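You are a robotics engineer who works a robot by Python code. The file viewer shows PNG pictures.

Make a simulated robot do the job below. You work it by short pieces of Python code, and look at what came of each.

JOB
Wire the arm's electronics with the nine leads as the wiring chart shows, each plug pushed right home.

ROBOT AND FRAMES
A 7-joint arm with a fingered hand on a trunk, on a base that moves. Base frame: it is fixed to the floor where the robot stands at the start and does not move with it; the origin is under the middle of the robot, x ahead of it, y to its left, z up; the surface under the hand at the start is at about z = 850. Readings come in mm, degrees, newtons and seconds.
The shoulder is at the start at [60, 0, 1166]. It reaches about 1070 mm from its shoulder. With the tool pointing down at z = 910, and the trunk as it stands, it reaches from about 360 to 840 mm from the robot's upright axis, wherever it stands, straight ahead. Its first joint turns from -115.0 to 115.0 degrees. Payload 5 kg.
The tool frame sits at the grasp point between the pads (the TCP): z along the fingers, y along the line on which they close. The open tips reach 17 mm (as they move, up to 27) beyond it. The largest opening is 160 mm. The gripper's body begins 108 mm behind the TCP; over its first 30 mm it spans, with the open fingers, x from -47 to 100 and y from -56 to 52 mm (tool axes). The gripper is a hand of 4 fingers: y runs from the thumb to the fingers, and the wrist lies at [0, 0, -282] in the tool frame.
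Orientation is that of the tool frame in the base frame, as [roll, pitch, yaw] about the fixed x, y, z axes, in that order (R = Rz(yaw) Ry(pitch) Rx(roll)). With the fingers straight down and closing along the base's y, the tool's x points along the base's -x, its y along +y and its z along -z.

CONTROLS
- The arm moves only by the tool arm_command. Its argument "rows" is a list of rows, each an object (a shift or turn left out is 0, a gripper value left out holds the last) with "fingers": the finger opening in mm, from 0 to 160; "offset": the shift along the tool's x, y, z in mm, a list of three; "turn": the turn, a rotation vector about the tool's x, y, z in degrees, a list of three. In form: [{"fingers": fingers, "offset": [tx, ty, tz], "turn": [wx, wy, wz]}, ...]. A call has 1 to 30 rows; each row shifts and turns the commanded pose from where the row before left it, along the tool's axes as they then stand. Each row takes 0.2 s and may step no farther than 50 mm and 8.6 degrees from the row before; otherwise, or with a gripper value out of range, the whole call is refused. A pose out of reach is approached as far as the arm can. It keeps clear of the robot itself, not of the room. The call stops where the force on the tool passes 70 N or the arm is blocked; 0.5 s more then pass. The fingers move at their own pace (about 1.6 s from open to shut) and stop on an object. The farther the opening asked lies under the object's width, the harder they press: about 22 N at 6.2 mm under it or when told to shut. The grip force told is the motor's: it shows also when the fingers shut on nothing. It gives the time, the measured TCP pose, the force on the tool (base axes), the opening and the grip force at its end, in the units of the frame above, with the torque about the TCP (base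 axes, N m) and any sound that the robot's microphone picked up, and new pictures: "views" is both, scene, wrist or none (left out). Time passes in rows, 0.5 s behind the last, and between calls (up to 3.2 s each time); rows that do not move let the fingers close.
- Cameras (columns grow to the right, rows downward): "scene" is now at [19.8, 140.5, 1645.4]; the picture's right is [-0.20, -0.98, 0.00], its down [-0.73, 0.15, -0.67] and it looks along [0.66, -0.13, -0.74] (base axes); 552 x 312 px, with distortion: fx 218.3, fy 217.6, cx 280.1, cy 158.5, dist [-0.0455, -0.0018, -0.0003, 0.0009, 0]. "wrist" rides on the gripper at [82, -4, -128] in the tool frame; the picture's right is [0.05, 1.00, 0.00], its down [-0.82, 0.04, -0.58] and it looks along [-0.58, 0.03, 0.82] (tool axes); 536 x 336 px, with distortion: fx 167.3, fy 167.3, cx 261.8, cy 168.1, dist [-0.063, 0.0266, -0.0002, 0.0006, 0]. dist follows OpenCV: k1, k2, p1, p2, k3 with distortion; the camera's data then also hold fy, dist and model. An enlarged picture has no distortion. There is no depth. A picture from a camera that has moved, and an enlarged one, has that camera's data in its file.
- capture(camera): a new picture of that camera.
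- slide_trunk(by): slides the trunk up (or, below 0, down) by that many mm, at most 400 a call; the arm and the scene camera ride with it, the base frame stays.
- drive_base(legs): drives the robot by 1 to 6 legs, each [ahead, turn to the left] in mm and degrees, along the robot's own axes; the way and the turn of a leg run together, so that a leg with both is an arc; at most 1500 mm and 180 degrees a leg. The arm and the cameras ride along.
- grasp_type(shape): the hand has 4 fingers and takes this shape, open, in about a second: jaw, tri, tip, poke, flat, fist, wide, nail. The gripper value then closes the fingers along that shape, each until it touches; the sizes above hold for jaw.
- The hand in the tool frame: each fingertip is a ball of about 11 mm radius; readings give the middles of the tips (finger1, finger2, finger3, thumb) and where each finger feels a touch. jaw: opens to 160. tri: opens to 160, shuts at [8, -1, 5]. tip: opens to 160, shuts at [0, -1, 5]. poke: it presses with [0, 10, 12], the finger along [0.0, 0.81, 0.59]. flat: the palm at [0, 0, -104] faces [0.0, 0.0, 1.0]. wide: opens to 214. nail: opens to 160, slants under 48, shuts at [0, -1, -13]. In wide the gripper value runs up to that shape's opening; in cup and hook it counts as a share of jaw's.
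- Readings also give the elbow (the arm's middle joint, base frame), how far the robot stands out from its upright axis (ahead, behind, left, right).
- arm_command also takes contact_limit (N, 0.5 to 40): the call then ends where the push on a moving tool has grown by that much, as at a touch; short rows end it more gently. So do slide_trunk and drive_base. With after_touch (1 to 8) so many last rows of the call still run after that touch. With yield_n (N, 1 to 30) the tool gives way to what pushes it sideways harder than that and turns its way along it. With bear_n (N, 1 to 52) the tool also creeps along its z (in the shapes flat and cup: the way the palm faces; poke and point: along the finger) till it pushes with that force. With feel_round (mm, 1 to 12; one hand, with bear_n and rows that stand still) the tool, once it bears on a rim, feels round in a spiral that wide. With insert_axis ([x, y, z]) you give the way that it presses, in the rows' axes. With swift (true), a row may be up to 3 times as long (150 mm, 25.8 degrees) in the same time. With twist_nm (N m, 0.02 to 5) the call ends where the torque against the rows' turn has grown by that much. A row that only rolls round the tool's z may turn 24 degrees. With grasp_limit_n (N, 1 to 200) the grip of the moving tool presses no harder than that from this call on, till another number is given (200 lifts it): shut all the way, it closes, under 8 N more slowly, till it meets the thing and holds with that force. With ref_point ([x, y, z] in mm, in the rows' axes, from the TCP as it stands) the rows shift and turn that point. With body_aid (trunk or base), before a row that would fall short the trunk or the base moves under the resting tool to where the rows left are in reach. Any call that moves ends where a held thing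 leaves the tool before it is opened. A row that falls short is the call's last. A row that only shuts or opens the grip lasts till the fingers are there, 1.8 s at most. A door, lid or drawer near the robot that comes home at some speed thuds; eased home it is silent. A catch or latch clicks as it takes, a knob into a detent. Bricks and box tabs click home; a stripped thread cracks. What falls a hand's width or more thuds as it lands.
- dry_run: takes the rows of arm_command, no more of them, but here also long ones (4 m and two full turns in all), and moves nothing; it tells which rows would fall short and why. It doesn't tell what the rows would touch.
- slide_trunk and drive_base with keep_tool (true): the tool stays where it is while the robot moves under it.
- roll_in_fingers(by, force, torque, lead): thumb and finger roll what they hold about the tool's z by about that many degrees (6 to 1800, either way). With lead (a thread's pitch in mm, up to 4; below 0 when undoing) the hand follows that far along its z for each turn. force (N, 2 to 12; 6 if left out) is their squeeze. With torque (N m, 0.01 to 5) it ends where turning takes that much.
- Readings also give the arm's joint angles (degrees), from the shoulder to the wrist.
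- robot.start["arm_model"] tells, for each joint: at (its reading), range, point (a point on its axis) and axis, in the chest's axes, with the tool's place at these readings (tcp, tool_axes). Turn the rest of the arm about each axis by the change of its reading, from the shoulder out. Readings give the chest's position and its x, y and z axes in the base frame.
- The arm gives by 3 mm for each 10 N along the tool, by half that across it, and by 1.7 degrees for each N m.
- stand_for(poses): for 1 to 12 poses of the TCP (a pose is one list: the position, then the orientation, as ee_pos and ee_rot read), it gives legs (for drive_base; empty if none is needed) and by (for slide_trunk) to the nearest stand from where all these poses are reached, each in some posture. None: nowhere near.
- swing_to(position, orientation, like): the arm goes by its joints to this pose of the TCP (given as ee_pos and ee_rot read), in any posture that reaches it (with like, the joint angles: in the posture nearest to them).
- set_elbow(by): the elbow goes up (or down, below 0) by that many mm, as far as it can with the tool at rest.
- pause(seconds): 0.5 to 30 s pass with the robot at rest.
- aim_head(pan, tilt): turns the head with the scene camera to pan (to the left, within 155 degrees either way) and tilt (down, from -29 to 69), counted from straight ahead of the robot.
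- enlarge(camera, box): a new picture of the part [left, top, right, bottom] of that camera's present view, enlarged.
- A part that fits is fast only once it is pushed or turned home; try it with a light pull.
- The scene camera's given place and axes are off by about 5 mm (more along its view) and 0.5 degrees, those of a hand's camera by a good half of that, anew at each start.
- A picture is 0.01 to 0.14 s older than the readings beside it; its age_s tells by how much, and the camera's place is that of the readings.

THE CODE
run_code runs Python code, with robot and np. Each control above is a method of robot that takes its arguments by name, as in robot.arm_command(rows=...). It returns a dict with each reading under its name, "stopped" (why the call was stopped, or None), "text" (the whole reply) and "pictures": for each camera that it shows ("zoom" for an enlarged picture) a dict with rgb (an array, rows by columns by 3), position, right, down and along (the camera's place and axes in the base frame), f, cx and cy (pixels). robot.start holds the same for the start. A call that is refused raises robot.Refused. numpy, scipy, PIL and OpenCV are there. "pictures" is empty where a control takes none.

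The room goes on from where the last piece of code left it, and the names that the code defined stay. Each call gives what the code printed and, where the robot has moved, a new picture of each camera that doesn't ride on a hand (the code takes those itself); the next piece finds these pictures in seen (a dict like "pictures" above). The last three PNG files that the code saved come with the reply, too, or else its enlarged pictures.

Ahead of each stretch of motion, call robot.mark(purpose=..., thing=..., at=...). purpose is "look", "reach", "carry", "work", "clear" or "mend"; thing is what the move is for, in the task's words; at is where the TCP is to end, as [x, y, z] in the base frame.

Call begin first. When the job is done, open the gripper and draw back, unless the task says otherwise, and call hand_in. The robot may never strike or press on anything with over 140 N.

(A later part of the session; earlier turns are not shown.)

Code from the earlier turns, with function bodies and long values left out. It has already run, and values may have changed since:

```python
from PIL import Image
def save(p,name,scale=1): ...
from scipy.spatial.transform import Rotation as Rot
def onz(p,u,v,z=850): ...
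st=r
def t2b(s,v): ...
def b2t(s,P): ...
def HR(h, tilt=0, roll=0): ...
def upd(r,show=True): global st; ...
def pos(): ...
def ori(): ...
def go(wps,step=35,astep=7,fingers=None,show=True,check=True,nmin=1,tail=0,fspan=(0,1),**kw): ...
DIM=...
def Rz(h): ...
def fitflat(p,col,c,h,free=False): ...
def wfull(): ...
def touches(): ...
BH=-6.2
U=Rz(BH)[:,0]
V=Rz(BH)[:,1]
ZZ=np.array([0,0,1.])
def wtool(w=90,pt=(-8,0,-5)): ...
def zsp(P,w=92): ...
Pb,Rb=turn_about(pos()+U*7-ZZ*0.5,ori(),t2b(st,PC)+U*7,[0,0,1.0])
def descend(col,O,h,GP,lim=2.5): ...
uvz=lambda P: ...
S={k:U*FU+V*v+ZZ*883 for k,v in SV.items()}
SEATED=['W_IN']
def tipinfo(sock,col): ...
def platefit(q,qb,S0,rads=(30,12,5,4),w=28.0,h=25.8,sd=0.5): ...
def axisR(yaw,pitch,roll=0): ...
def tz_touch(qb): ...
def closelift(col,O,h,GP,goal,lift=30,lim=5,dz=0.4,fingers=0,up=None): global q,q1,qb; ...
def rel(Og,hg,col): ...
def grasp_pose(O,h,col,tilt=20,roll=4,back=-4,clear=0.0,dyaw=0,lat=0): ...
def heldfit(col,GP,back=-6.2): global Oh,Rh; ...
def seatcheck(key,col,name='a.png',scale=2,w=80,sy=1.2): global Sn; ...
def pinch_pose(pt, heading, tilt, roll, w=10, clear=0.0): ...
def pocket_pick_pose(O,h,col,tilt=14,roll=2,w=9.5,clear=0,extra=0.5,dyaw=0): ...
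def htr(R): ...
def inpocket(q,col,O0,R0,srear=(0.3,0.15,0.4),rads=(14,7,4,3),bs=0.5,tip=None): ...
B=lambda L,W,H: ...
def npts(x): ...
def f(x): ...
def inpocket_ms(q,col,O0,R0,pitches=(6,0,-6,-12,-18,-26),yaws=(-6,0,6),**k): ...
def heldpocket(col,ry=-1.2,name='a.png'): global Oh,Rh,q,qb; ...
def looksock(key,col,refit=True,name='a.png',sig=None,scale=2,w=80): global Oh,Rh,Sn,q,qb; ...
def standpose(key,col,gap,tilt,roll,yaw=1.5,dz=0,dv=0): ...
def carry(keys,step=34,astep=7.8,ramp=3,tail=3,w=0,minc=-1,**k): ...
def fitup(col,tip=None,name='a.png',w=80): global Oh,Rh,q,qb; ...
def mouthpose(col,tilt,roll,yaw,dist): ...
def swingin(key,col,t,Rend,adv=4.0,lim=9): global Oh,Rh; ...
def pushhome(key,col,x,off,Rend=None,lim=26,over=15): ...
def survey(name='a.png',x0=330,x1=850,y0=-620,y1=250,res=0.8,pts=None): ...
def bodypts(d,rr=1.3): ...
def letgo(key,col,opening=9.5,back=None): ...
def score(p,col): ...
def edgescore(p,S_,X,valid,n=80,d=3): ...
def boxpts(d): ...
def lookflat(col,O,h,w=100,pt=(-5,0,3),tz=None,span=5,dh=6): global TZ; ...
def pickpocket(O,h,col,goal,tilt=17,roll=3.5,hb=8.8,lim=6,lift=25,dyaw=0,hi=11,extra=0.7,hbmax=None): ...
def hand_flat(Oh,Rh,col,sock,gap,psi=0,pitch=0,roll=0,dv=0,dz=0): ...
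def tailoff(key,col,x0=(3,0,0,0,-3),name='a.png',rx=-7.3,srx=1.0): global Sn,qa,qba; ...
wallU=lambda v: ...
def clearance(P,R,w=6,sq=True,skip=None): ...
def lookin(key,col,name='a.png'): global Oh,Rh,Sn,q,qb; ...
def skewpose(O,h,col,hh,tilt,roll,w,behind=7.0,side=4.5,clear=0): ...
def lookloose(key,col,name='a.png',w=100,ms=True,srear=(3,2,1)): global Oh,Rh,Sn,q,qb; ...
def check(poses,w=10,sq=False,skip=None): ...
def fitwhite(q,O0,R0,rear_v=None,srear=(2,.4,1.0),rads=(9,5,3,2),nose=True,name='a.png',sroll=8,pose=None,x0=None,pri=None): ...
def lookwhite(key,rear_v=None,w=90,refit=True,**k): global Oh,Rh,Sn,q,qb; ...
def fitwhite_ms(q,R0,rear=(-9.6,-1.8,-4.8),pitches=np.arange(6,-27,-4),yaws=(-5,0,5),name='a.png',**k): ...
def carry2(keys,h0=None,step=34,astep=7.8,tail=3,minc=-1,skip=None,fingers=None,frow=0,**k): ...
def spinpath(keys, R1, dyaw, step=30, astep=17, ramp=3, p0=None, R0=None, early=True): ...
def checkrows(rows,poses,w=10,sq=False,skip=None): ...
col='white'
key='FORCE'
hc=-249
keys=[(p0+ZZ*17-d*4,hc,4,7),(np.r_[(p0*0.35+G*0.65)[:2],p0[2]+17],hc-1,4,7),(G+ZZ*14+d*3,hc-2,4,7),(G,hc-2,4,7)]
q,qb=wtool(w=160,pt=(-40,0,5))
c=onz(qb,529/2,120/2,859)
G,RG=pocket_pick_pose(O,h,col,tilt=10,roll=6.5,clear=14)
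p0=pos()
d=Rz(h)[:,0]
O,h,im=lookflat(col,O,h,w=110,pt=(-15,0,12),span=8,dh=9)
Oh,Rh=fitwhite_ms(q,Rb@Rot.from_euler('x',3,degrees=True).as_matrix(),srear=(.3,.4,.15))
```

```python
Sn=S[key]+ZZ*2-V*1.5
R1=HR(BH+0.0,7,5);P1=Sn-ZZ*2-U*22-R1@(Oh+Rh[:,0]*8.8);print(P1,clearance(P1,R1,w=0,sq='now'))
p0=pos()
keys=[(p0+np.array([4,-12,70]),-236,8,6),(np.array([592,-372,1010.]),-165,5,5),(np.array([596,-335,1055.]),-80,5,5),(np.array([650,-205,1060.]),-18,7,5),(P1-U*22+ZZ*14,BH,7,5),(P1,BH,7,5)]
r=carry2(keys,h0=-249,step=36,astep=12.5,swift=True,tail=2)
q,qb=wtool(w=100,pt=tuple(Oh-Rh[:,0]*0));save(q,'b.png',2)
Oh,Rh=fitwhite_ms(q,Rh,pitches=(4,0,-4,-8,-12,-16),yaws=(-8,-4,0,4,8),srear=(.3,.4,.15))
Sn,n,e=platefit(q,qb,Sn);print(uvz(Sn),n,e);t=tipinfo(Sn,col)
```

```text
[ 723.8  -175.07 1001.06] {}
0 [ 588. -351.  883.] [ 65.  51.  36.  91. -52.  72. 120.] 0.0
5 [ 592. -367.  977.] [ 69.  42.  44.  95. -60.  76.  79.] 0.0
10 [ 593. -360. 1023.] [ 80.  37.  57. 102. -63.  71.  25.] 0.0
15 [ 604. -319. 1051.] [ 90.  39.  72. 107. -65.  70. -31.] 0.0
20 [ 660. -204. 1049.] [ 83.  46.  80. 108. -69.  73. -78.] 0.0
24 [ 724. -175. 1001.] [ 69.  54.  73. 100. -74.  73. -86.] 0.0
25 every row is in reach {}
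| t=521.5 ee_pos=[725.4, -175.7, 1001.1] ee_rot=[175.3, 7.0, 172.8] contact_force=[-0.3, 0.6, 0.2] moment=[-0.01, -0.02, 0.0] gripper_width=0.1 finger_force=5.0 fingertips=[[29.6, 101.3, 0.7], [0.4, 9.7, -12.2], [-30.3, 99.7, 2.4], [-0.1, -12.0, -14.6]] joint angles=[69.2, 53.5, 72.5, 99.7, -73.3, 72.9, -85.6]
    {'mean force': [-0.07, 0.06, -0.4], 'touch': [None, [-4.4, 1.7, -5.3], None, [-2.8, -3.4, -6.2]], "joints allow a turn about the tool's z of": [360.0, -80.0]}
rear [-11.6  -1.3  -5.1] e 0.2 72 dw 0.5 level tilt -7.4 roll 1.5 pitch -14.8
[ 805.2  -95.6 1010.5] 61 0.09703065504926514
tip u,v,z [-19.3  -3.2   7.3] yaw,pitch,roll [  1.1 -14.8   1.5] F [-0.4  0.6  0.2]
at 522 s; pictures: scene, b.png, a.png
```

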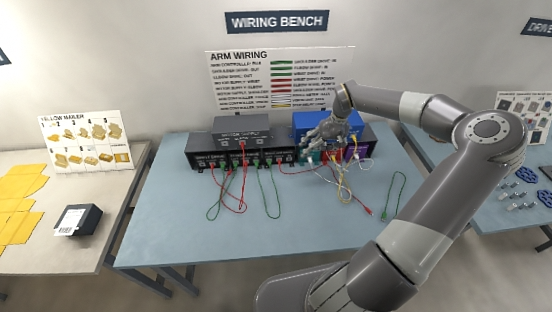

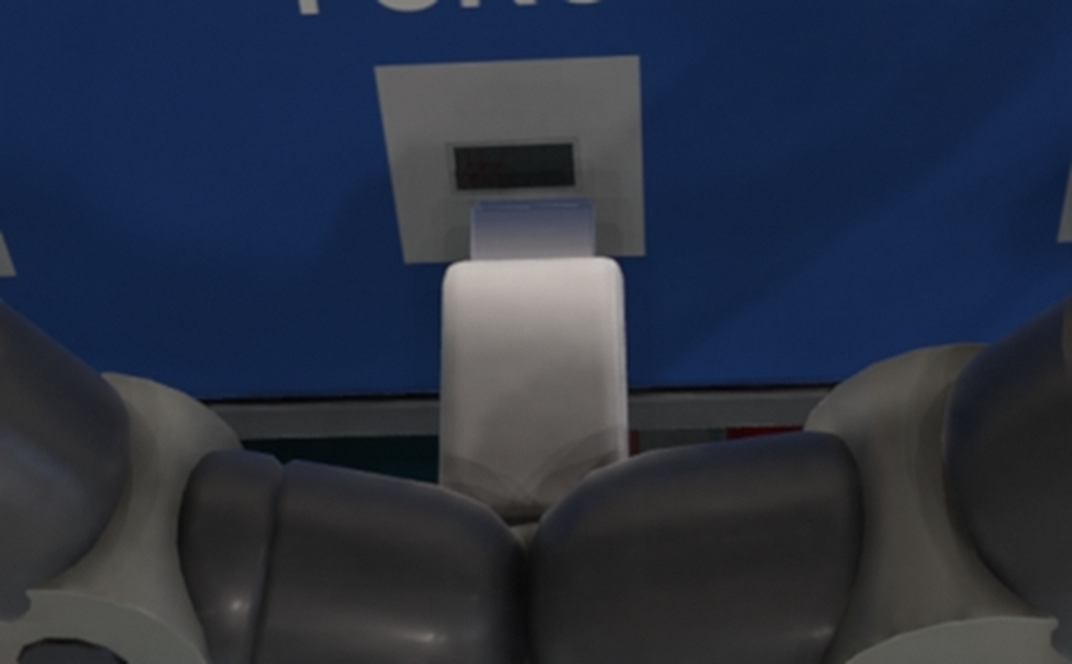

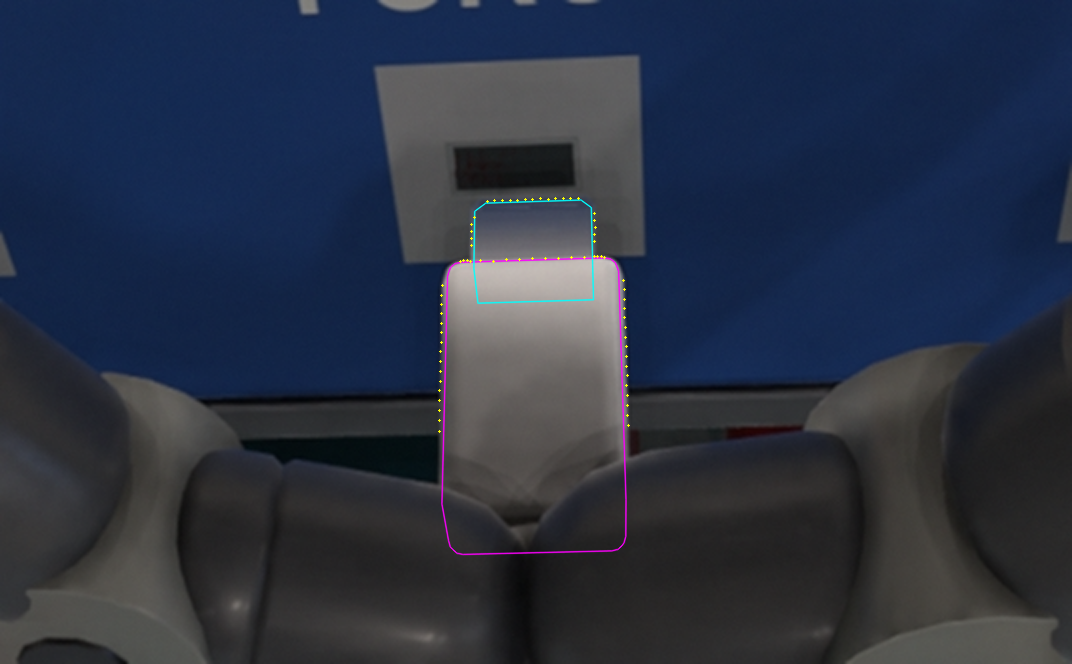

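```python
S[key]=Sn.copy()
P1,R1=hand_flat(Oh,Rh,col,Sn,2.8,psi=1.5,pitch=-7.5,roll=0.3,dz=-1.8);print(P1,np.round(htr(R1),1),clearance(P1,R1,w=0,sq='now'),clearance(P1+U*5,R1,w=0,sq='now'))
r=go([(P1,R1)],step=3,astep=1.5,tail=2,contact_limit=4)
t=lookwhite(key,srear=(.3,.4,.15))
```

```text
[ 740.03 -175.67  998.94] [-7.  -0.1  3.2] {} {'F-:box': 3.4, 'F-n:box': 5.5}
| t=523.5 ee_pos=[739.3, -174.1, 996.8] ee_rot=[176.5, -0.3, 173.0] contact_force=[0.1, 0.5, -1.3] moment=[0.0, -0.02, -0.02] gripper_width=0.1 finger_force=5.0 fingertips=[[29.6, 101.3, 0.7], [0.4, 9.7, -12.2], [-30.3, 99.7, 2.4], [-0.1, -12.0, -14.6]] joint angles=[60.3, 54.7, 67.0, 89.8, -73.0, 83.6, -92.5]
    {'mean force': [-0.01, -0.39, 0.31], 'touch': [None, [-3.5, 0.8, -5.7], None, [-3.4, -2.8, -5.2]], "joints allow a turn about the tool's z of": [360.0, -80.0]}
rear [-11.3  -1.3  -5.1] e 0.23 71 dw 0.45 level tilt -8.7 roll 0.3 pitch -8.6
[ 804.7  -95.4 1008.9] 61 0.06
tip u,v,z [-4.1  1.4 -0.9] yaw,pitch,roll [ 1.4 -8.6  0.3] F [ 0.   0.5 -1.3]
at 524 s; pictures: scene, b.png, a.png
```

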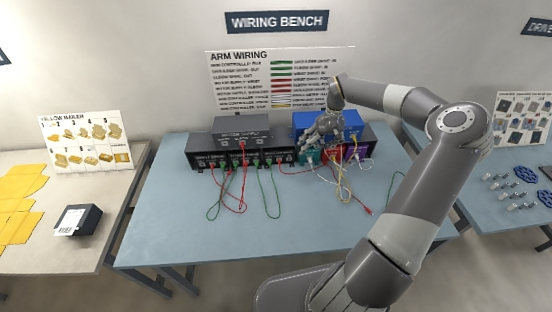

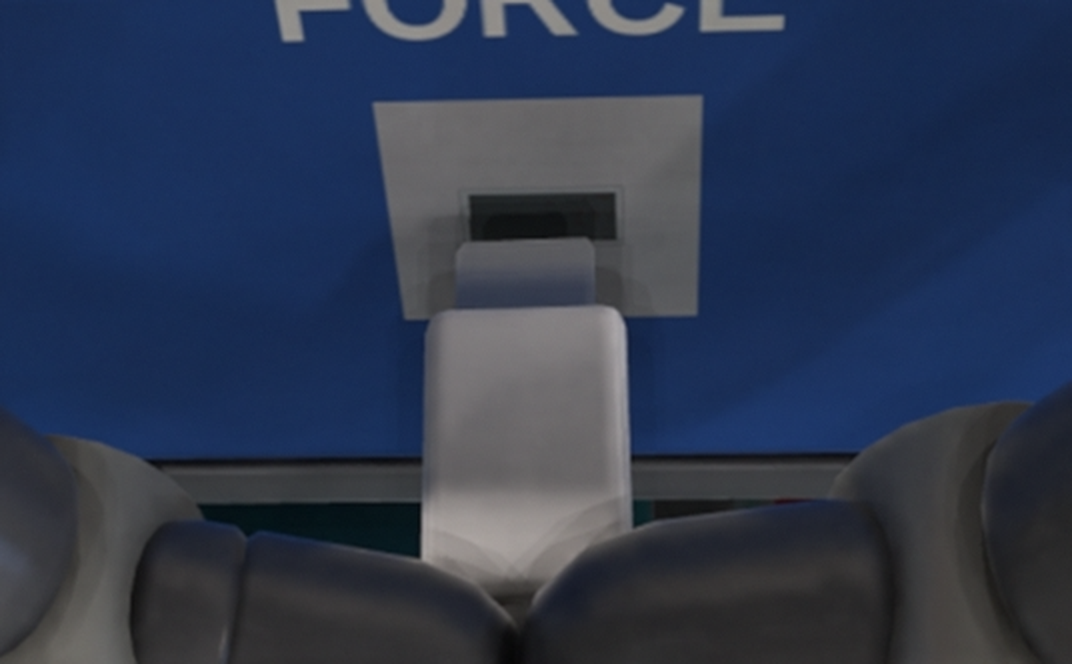

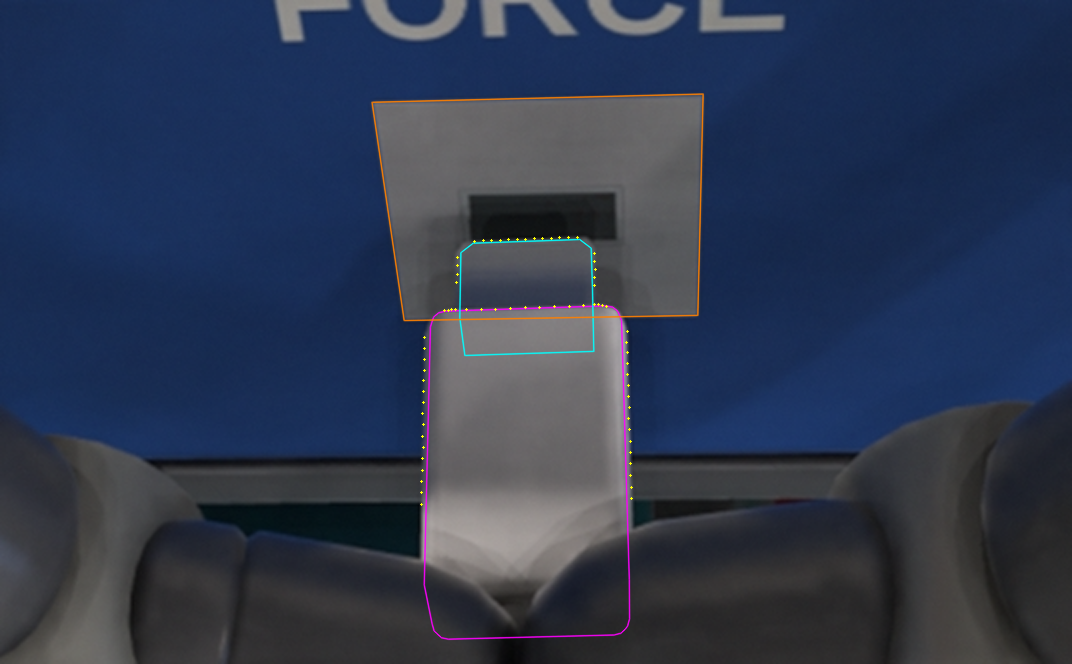

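```python
robot.mark(purpose='work',thing='push white plug home in ARM CONTROLLER FORCE',at=[float(v) for v in Sn-U*35-ZZ*5])
p0=pos()
r=go([(p0+U*2.5-V*1.4-ZZ*0.1,None),(p0+U*8.3-V*1.4,None)],step=1.2,tail=2,contact_limit=4,check=False)
t=lookwhite(key,srear=(.5,.4,.15),nose=False)
```

```text
| t=525.9 ee_pos=[746.2, -177.3, 998.0] ee_rot=[176.5, -0.3, 173.0] contact_force=[-3.3, 0.2, -1.0] moment=[0.0, -0.02, -0.02] gripper_width=0.1 finger_force=5.5 fingertips=[[29.6, 101.3, 0.7], [0.4, 9.7, -12.2], [-30.3, 99.7, 2.4], [-0.1, -12.0, -14.6]] joint angles=[59.4, 55.2, 66.3, 88.1, -73.1, 84.1, -93.4]
    {'mean force': [-2.92, 0.34, -0.52], 'touch': [None, [-4.5, 0.8, -4.7], None, [-3.5, -2.4, -6.0]], "joints allow a turn about the tool's z of": [360.0, -80.0]}
rear [-11.1  -1.3  -5. ] e 0.04 49 dw 0.45 level tilt -7.4 roll -0.3 pitch -7.4
[ 805.2  -95.5 1010. ] 61 0.07
tip u,v,z [ 2.6 -0.2 -2.1] yaw,pitch,roll [ 2.4 -7.4 -0.3] F [-3.3 -0.2 -1. ]
at 526 s; pictures: scene, b.png, a.png
```

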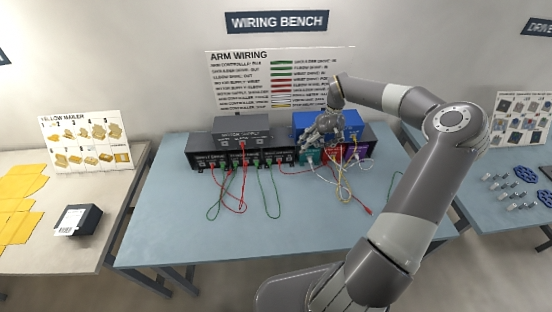

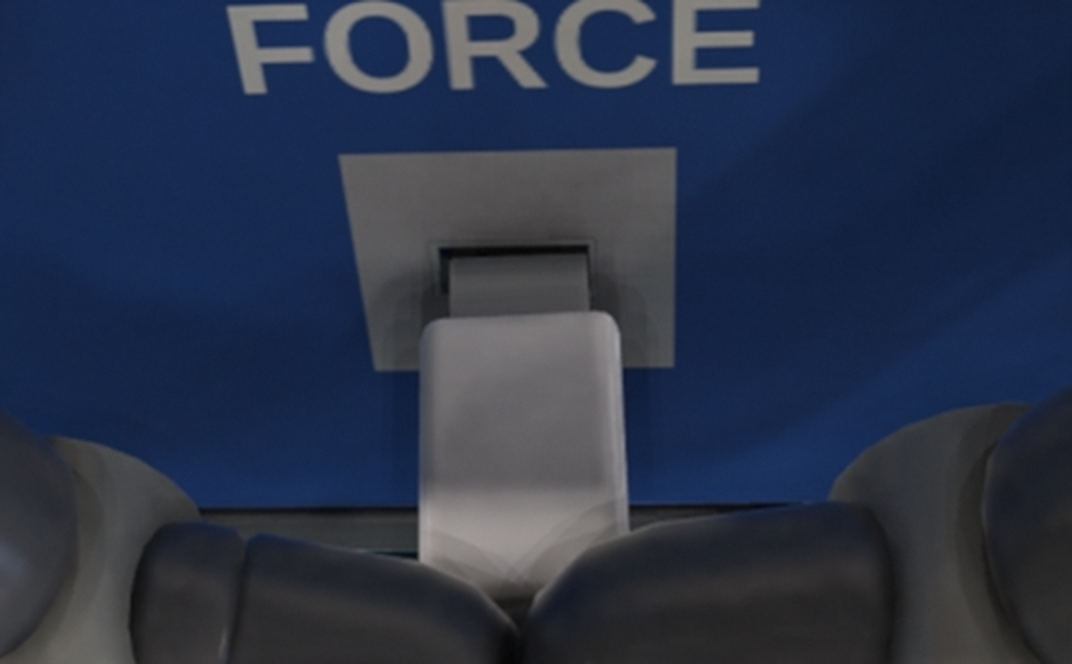

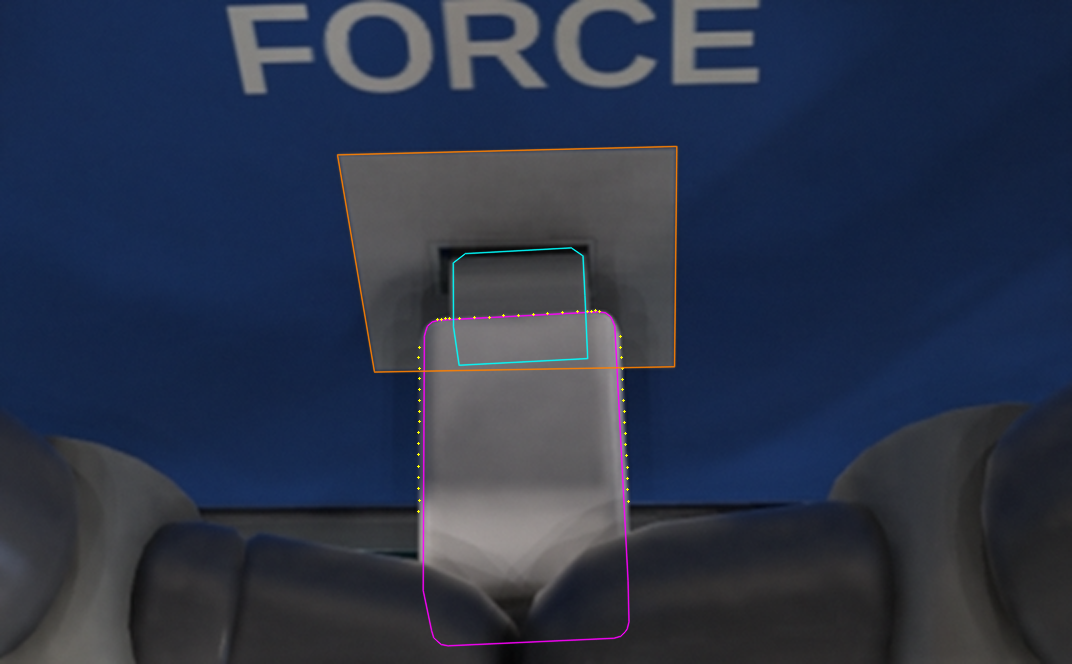

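```python
rt=np.array([-8.,-1.5,-4.9]);c=t2b(st,rt);o=uvz(c-Sn);print(o)
Rb_=HR(BH+1.5,5.5,3.5);c1=c-V*o[1]+ZZ*(-o[2]-0.5)+U*3.2
r=go([(c1-Rb_@rt,Rb_)],step=1.0,astep=0.8,tail=2,contact_limit=7,check=False)
Rh=ori().T@axisR(0,-1,0);Oh=np.array([-9.8,-1.7,-4.9])+Rh[:,0]*27.7
t=lookwhite(key,srear=(1,.4,.15),nose=False);print(uvz(t2b(st,rt)-Sn))
```

```text
[-36.6  -1.9  -6.9]
| t=528.3 ee_pos=[749.1, -174.7, 1004.1] ee_rot=[176.9, 5.5, 175.2] contact_force=[-5.2, 0.4, -1.6] moment=[0.0, 0.01, -0.04] gripper_width=0.1 finger_force=4.8 fingertips=[[29.6, 101.3, 0.7], [0.4, 9.7, -12.2], [-30.3, 99.7, 2.4], [0.3, -12.4, -13.5]] joint angles=[63.6, 54.6, 70.1, 93.4, -74.7, 77.5, -90.0]
    {'mean force': [-5.51, -0.35, -0.96], 'touch': [None, [-4.2, 1.3, -3.9], None, [-6.4, -4.2, -4.4]], "joints allow a turn about the tool's z of": [360.0, -80.0]}
rear [-9.9 -1.4 -4.9] e 0.25 44 dw 0.64 level tilt 4.1 roll 19.8 pitch -1.4
[ 805.4  -94.9 1009.3] 61 0.07
tip u,v,z [4.5 1.3 0.6] yaw,pitch,roll [ 1.7 -1.4 19.8] F [-5.2 -0.2 -1.6]
[-33.9  -0.   -0.5]
at 528 s; pictures: scene, b.png, a.png
```

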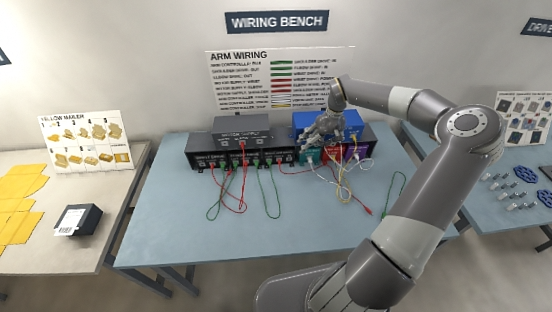

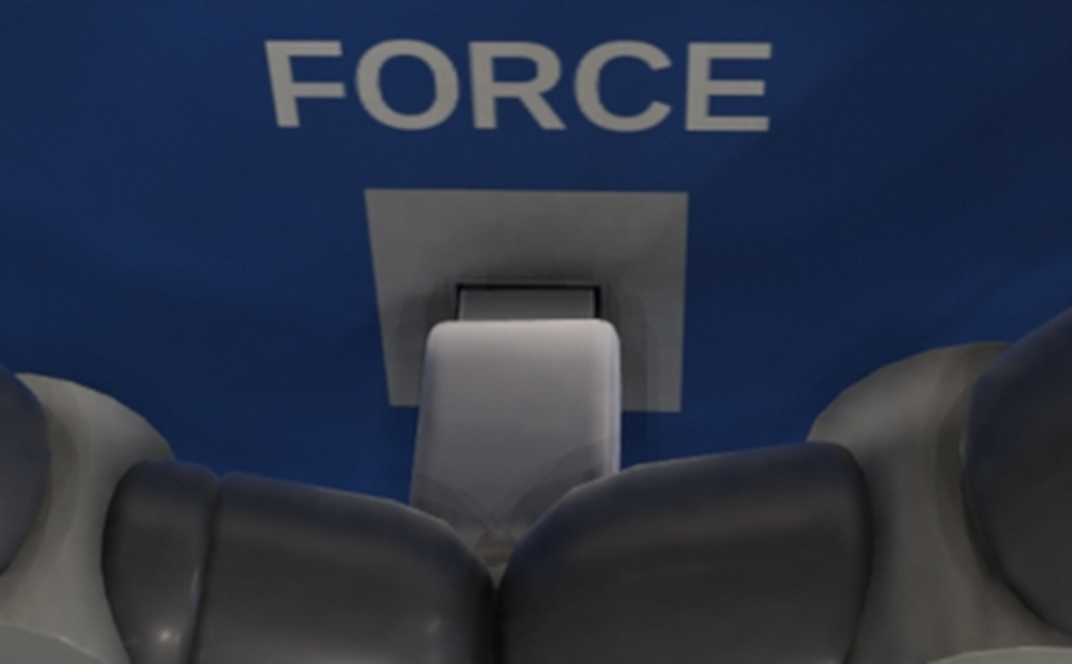

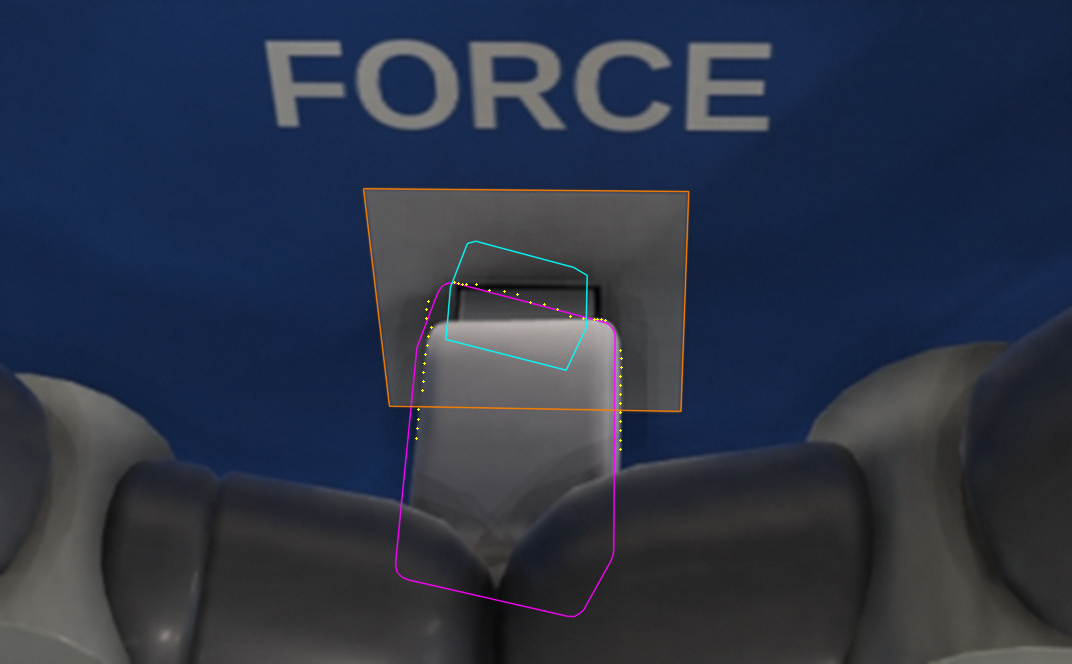

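```python
c=t2b(st,rt);Re=HR(BH+3.5,10,3.5);c1=c+V*0.7+U*2.5-ZZ*0.1
print(clearance(Sn-U*27.5-Re@rt,Re,w=0,sq='now'))
r=go([(c1-Re@rt,Re),(c1+U*19+V*0.5-Re@rt,Re)],step=1.4,astep=1.0,contact_limit=18,check=False)
S[key]=Sn.copy();seatcheck(key,col,w=90,name='b.png');print([None if t is None else uvz(t-Sn) for t in touches()])
```

```text
{'F-:box': 1.5, 'F-n:box': 1.9}
| t=532.1 ee_pos=[756.0, -176.2, 1004.1] ee_rot=[176.3, 9.7, 176.1] contact_force=[-8.4, -1.4, 0.7] moment=[0.02, -0.06, -0.08] gripper_width=0.1 finger_force=5.3 fingertips=[[29.6, 101.3, 0.7], [0.4, 9.7, -12.2], [-30.3, 99.7, 2.4], [0.3, -12.4, -13.5]] joint angles=[66.0, 54.6, 71.5, 96.0, -74.8, 71.9, -88.0]
    {'stopped': "stopped in row 16: the force on the tool changed by as much as was asked; the commanded pose now lies on the row's line, as far along as the tool got", 'touch': [None, [-3.4, 1.4, -5.1], None, [-9.3, -7.6, -8.1]], "joints allow a turn about the tool's z of": [360.0, -80.0], 'heard': 'snap', 'stopped in row 16': "the force on the tool changed by as much as was asked; the commanded pose now lies on the row's line, as far along as the tool got"}
socket [ 805.4  -96.4 1009.6] 59 0.05
seat: gap 0.3 yaw -0.3 pitch 0.0 dv 0.0 roll -1.4 e 0.24 49
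[None, array([-31.9,   3. ,   0.3]), None, array([-26.1,  -5.9,   3.7])]
at 532 s; pictures: scene, b.png
```

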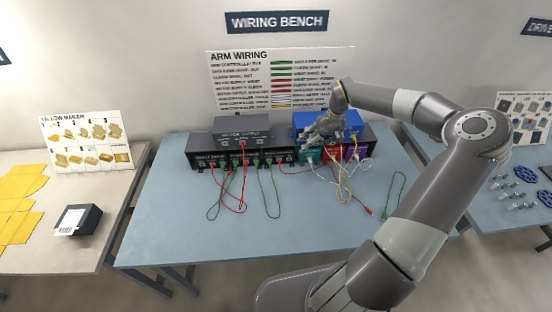

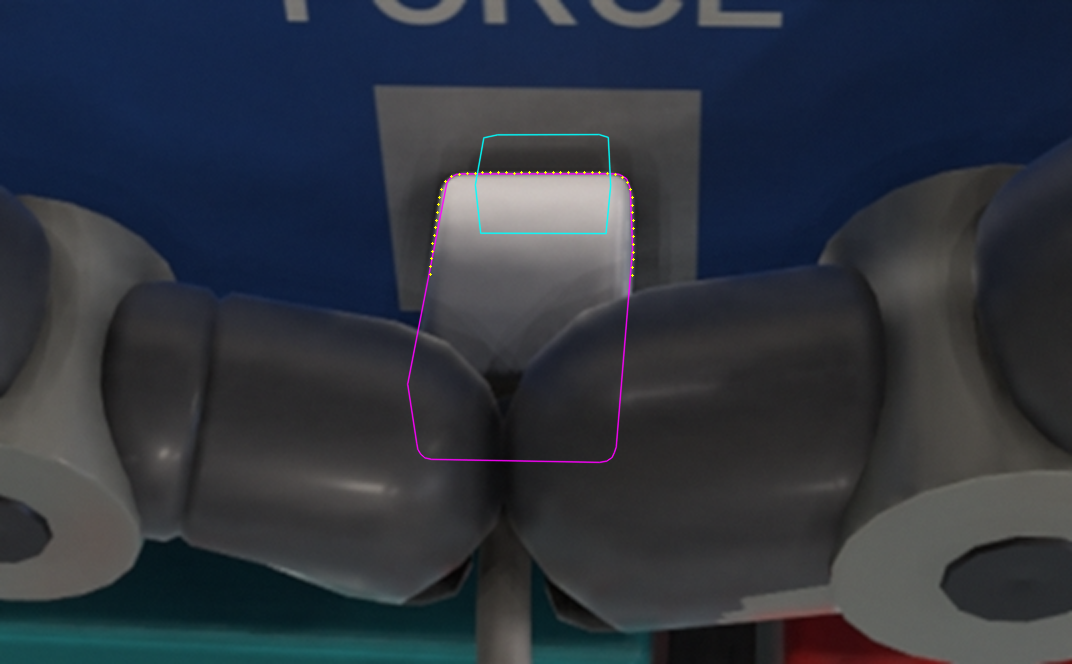

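```python
letgo(key,col);SEATED.append('FORCE')
im,tp=survey(x0=360,x1=850,y0=-600,y1=100,res=0.7,pts=([650,-450,855],[470,-400,855],[700,-200,855],[500,-220,855],[700,-30,855]))
p=zsp([470,-340,855],w=60);save(p,'b.png',2)
pw=wfull();save(pw[0] if isinstance(pw,tuple) else pw,'c.png',2)
print(DIM)
```

```text
pull 1.1 N None
{'green': {'L': 27.5, 'W': 15.4, 'H': 12.2, 'n': 14.2, 'nw': 11.7, 'nh': 8.1, 'round': False, 'taper': 3.5, 'cham': 1.9}, 'white': {'L': 27.7, 'W': 16.3, 'H': 9.3, 'n': 8.8, 'nw': 11.4, 'nh': 5.5, 'round': False, 'taper': 1.8, 'cham': 1.0, 'slab': False}, 'red': {'L': 27.8, 'W': 12.8, 'H': 12.8, 'n': 9.2, 'nw': 5.5, 'nh': 5.5, 'round': True, 'taper': 1.8, 'cham': 1.2}, 'yellow': {'L': 27.4, 'W': 12.8, 'H': 12.8, 'n': 13.0, 'nw': 3.3, 'nh': 3.3, 'round': True, 'taper': 1.5, 'cham': 0.8}}
at 534 s; pictures: scene, a.png, b.png, c.png
```

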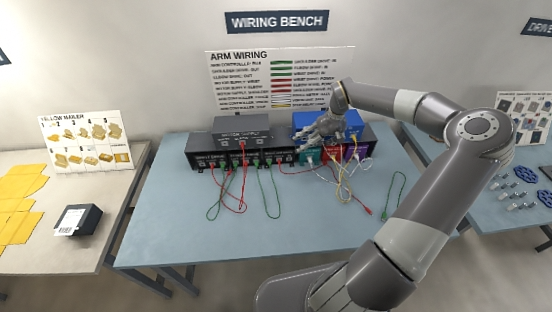

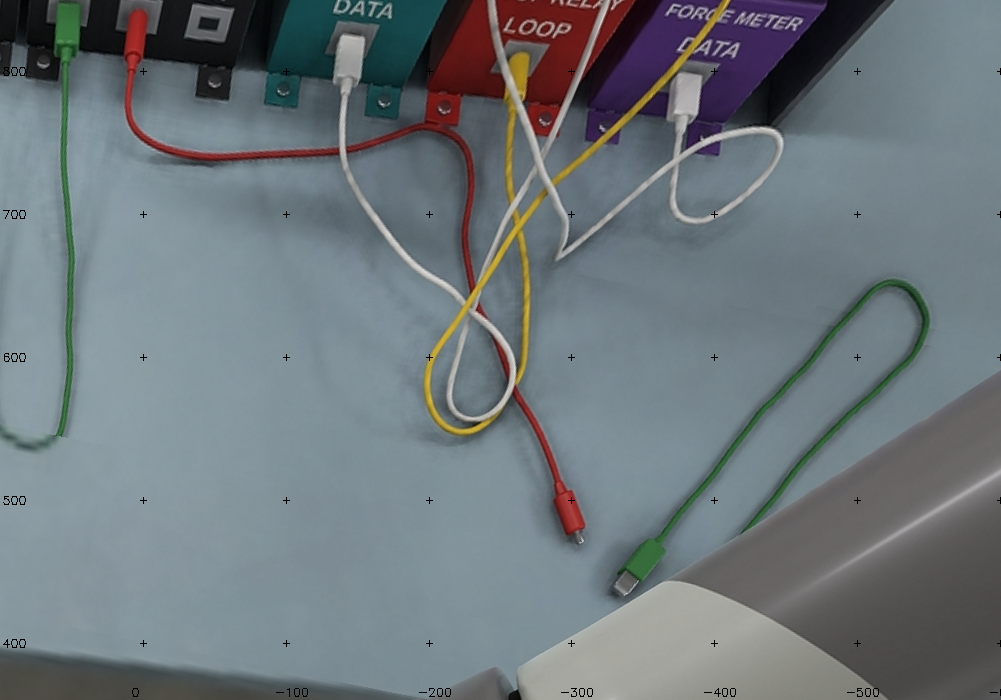

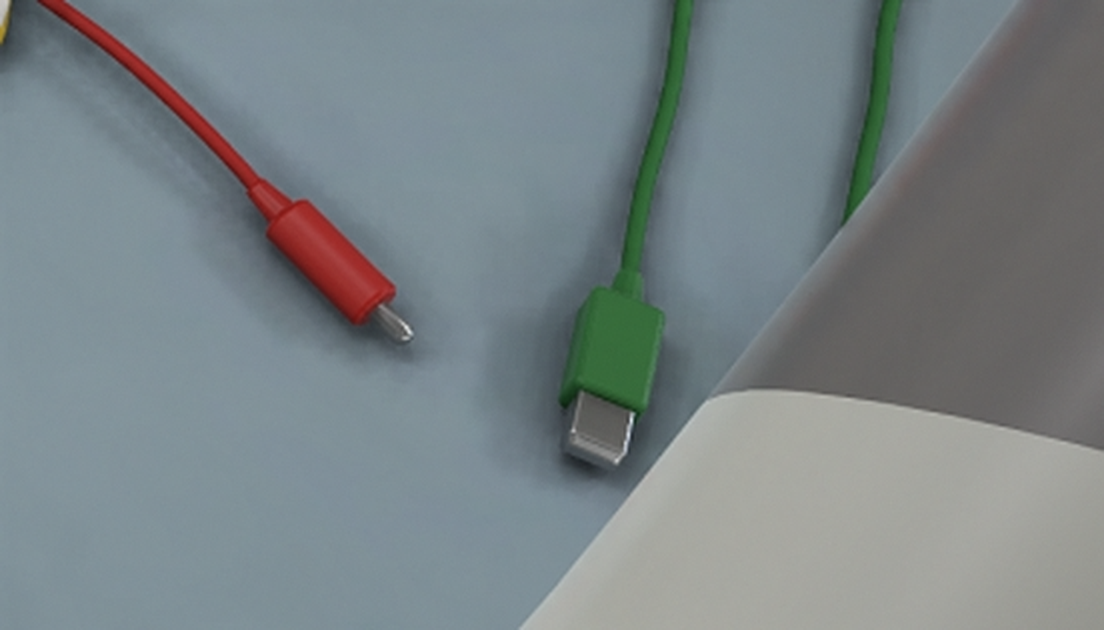

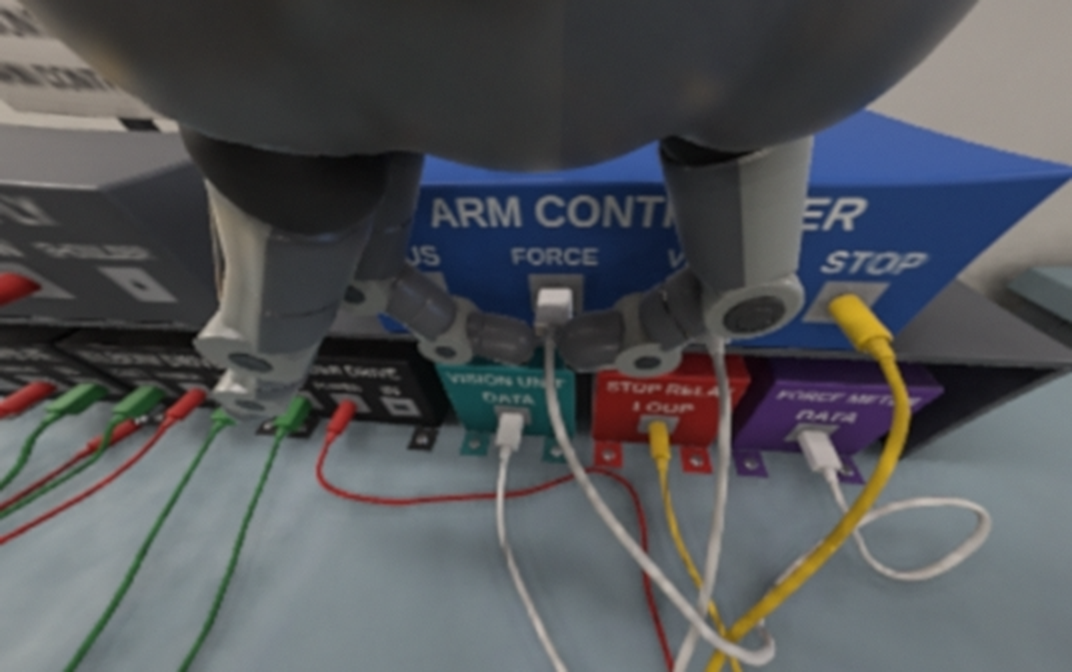

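```python
col='green';key='S_IN'
O,h,_,e=fitflat(p,'green',(458,-350),141);print(O,h,e)
ft=st['fingertips'];keep=[list(f_) for f_ in ft]
for y_,z_ in ((110.5,-4),(101,1.8)):
    st['fingertips']=[[30,y_,z_],keep[1],[-30,y_,z_],keep[3]]
    for tl,ro,ya,back,dz in ((3,7,0,14,-8),(3,9,0,14,-8),(8,9,2,10,0),(11,7,3.5,0,0),(11,9,3.5,0,0),(18,7,3,0,0),(18,9,3,0,0),(22,6,3,0,0)):
        R=HR(BH+ya,tl,ro);P=S[key]+ZZ*(1+dz)-U*(27.5+back)-R@np.array([-8,-1.7,-4.9]);print(y_,tl,ro,back,clearance(P,R,w=0,sq='now'))
st['fingertips']=keep
```

```text
[ 445.4  -339.78  855.4 ] 141.10954094288775 0.1634647281354101
110.5 3 7 14 {'F-:S_OUT': -3.9}
110.5 3 9 14 {'F-:S_OUT': -2.3}
110.5 8 9 10 {'F-:S_OUT': 5.6}
110.5 11 7 0 {'F-:box': 2.8, 'F-:S_OUT': 3.7, 'F-n:box': 3.5}
110.5 11 9 0 {'F-:box': 2.8, 'F-n:box': 3.4}
110.5 18 7 0 {'F-:box': 2.4, 'F-:S_OUT': 5.7, 'F-n:box': 2.6}
110.5 18 9 0 {'F-:box': 2.3, 'F-n:box': 2.6}
110.5 22 6 0 {'fin:S_PWR': 5.3, 'F-:box': 2.9, 'F-:S_OUT': 5.3, 'F-n:box': 2.9}
101 3 7 14 {'F-:S_OUT': -13.0}
101 3 9 14 {'F-:S_OUT': -12.0}
101 8 9 10 {'F-:S_OUT': -3.3}
101 11 7 0 {'F-:box': 1.2, 'F-:S_OUT': -5.6, 'F-n:box': 1.7}
101 11 9 0 {'F-:box': 1.1, 'F-:S_OUT': -2.1, 'F-n:box': 1.6}
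101 18 7 0 {'F-:box': 0.1, 'F-:S_OUT': -2.9, 'F-n:box': 0.1}
101 18 9 0 {'F-:box': 0.1, 'F-:S_OUT': 0.7, 'F-n:box': 0.1}
101 22 6 0 {'fin:S_PWR': 5.3, 'F-:box': 0.2, 'F-:S_OUT': -3.0, 'F-n:box': -0.0}
at 534 s; pictures: none, as the robot has not moved
```

```python
POCKET=False
O=O+[-3,-5,0];h=h-360
GP=dict(tilt=20,roll=6,back=-4.5)
G,RG=grasp_pose(O,h,col,clear=22,**GP);print(G,clearance(G-[0,0,22],RG,w=21,sq=False))
p0=pos();h0,t0,r0=htr(ori())
robot.mark(purpose='reach',thing='green plug for SHOULDER DRIVE IN',at=[float(v) for v in G-[0,0,22]])
keys=[(p0-U*10+ZZ*28,h0,t0,r0),(np.array([660,-215,1050.]),-25,8,3),(np.array([560,-300,1010.]),-110,10,4),(G+[8,0,55],h+14,18,6),(G,h,20,6)]
r=carry2(keys,step=34,astep=11.5,swift=True,tail=2,skip='FORCE',fingers=21,frow=5)
O,h,im=lookflat(col,O,h,w=120,pt=(-12,0,18),span=6);Image.fromarray(im).resize((1072,672)).save('b.png')
pw=wfull();save(pw[0] if isinstance(pw,tuple) else pw,'c.png',2)
```

```text
[ 462.57 -363.5   875.36] {'thumb:tab': 1.7}
0 [ 750. -176. 1012.] [ 67.  54.  73.  97. -74.  72. -89.] 0.0
5 [ 648. -227. 1041.] [ 84.  41.  77. 111. -69.  68. -56.] 0.0
10 [ 579. -283. 1016.] [ 87.  32.  68. 117. -67.  63.  -3.] 0.0
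15 [ 523. -327.  977.] [ 78.  33.  52. 115. -67.  68.  44.] 0.0
20 [ 472. -361.  919.] [ 74.  43.  40. 104. -61.  77.  80.] 0.0
23 [ 463. -363.  875.] [ 74.  49.  36. 101. -59.  76.  90.] 0.0
24 every row is in reach {}
| t=539.5 ee_pos=[462.9, -362.5, 873.9] ee_rot=[174.0, 19.9, -40.8] contact_force=[-0.5, 0.4, -0.4] moment=[-0.02, -0.06, -0.01] gripper_width=20.5 finger_force=0.0 fingertips=[[30.3, 124.3, -15.1], [0.3, 20.8, -12.1], [-29.9, 124.5, -15.3], [0.0, -23.1, -14.2]] joint angles=[74.2, 49.2, 36.6, 101.0, -59.2, 76.1, 90.2]
    {'mean force': [0.21, 0.31, -0.43], "joints allow a turn about the tool's z of": [200.0, -260.0]}
plug [ 441.35 -344.06  855.4 ] -219.1 e 0.35 bias -0.1 110 back,lat,nailh [-4.8 -1.8 20.7]
at 540 s; pictures: scene, b.png, c.png
```

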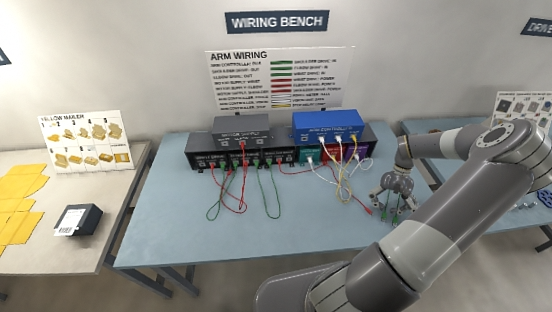

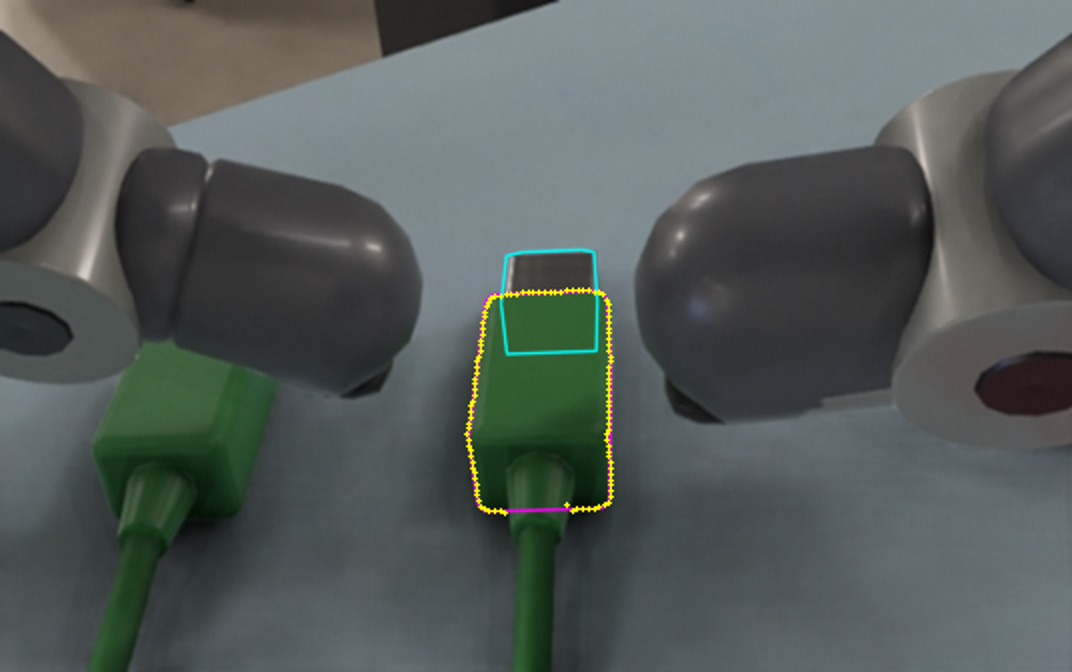

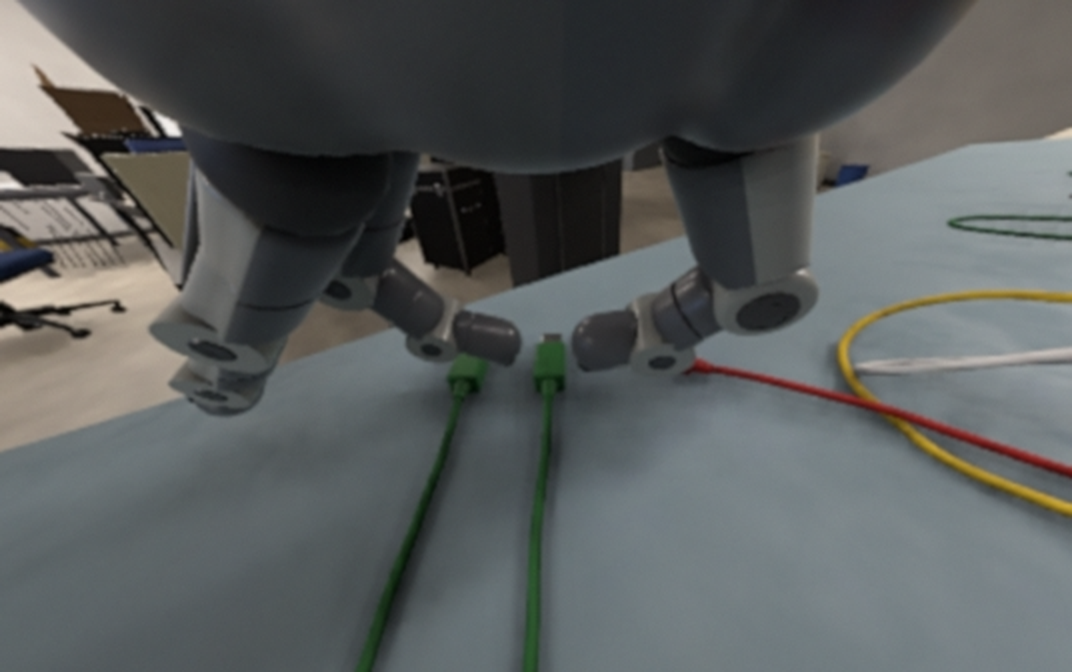

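```python
r=descend(col,O,h,GP)
O,h,im=lookflat(col,O,h,w=100,pt=(-10,0,0),tz=tz_touch,span=2.5,dh=3);Image.fromarray(im).resize((1072,672)).save('b.png');print(rel(O,h,col))
```

```text
| t=542.6 ee_pos=[461.4, -365.7, 853.1] ee_rot=[173.7, 19.6, -41.3] contact_force=[0.7, -0.7, 2.6] moment=[0.02, -0.05, -0.02] gripper_width=21.7 finger_force=0.1 fingertips=[[30.3, 124.3, -15.1], [0.3, 20.8, -12.1], [-29.9, 124.5, -15.3], [0.0, -23.1, -14.2]] joint angles=[73.4, 51.1, 35.2, 100.7, -59.6, 73.7, 92.1]
    {'stopped': "stopped in row 5: the force on the tool changed by as much as was asked; the commanded pose now lies on the row's line, as far along as the tool got", 'touch': [None, None, None, [7.8, -24.9, -2.0]], "joints allow a turn about the tool's z of": [200.0, -270.0], 'stopped in row 5': "the force on the tool changed by as much as was asked; the commanded pose now lies on the row's line, as far along as the tool got"}
[None, None, None, array([ 483.2, -351.6,  849.8])]
plug [ 441.36 -345.39  853.95] -219.1 e 0.5 bias 0.1 112 back,lat,nailh [-5.9  0.6 -1.4]
[-5.9  0.6 -1.4]
at 543 s; pictures: scene, b.png
```

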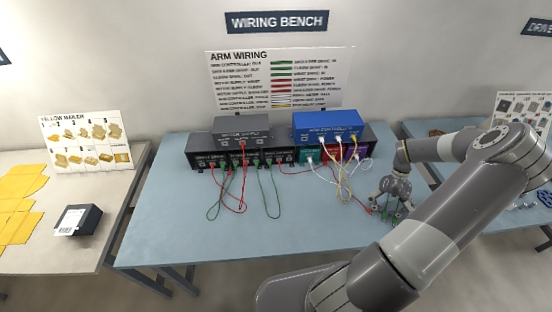

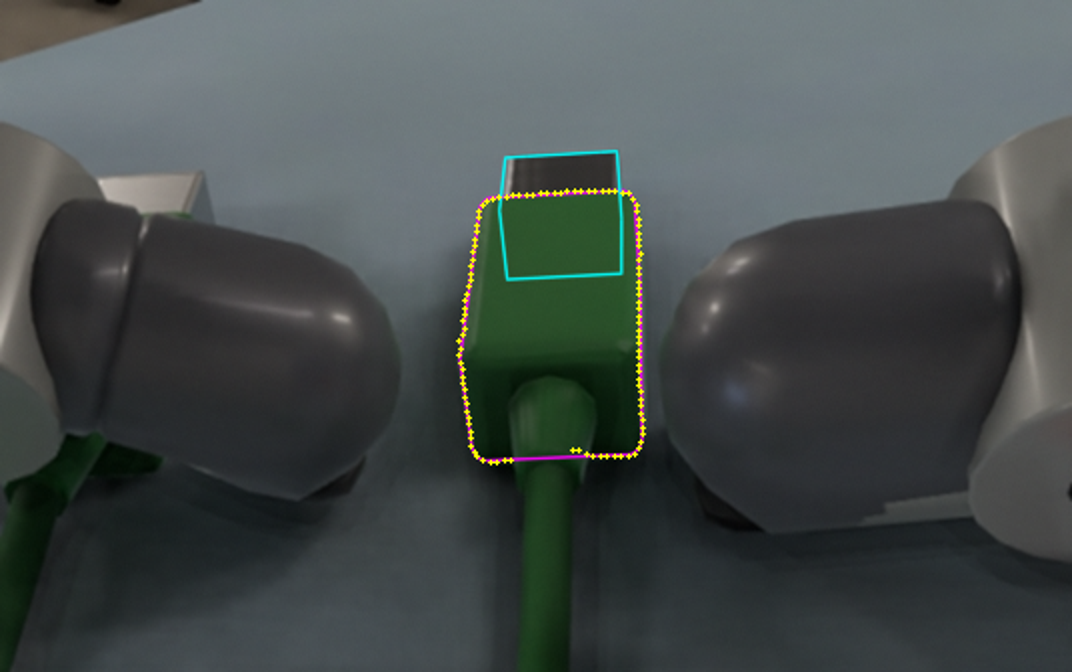

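```python
closelift(col,O,h,GP,key,lift=30,lim=5)
im,x,e=heldfit(col,GP);Image.fromarray(im).resize((1072,672)).save('a.png')
ax=ori()@Rh;print('rear',Oh-Rh[:,0]*27.5,'roll',np.degrees(np.arcsin(ax[2,1])),'pitch',-np.degrees(np.arcsin(ax[2,0])))
P1,R1=hand_flat(Oh,Rh,col,S[key]+ZZ,15,psi=2);print(P1,np.round(htr(R1),1),clearance(P1,R1,w=6,sq='now'))
P2,R2=hand_flat(Oh,Rh,col,S[key]+ZZ,-14.2,psi=4);print(clearance(P2,R2,w=6,sq='now'))
```

```text
| t=544.2 ee_pos=[461.4, -364.5, 853.3] ee_rot=[173.6, 19.5, -41.3] contact_force=[0.0, 0.5, 1.8] moment=[-0.06, 0.03, 0.04] gripper_width=10.3 finger_force=2.9 fingertips=[[30.1, 112.3, -5.5], [0.2, 14.4, -12.0], [-30.7, 109.1, -3.7], [-0.4, -18.2, -14.3]] joint angles=[73.4, 50.9, 35.2, 101.0, -59.6, 73.6, 92.3]
    {'mean force': [0.2, 0.11, 0.58], 'touch': [[34.0, 111.6, 4.5], [-5.2, 7.1, -4.7], None, [-4.6, -9.3, -3.4]], "joints allow a turn about the tool's z of": [200.0, -270.0]}
| t=545.7 ee_pos=[459.8, -363.2, 882.1] ee_rot=[173.6, 19.5, -41.3] contact_force=[0.1, 0.1, -0.1] moment=[-0.01, -0.01, -0.03] gripper_width=8.9 finger_force=2.6 fingertips=[[30.0, 109.8, -3.3], [0.2, 14.4, -12.0], [-30.6, 111.1, -3.7], [-0.4, -18.2, -14.3]] joint angles=[73.9, 47.4, 35.9, 101.8, -58.0, 75.8, 89.9]
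    {'touch': [None, [-7.1, 7.5, -3.5], None, [-4.1, -9.2, -3.0]], "joints allow a turn about the tool's z of": [210.0, -270.0]}
held [-27.52  -2.35   9.6 ] [-0.   0.5 -1.9  1.5  3.2 -0. ] 0.23 0.2 56
rear [-2.24 -2.18 -1.22] roll 1.5527622374943602 pitch 3.3496532550536577
[749.45 -36.85 882.37] [-3.8 23.2  4.5] {}
{'F-:box': 1.1, 'F-n:box': 1.1}
at 546 s; pictures: scene, a.png
```

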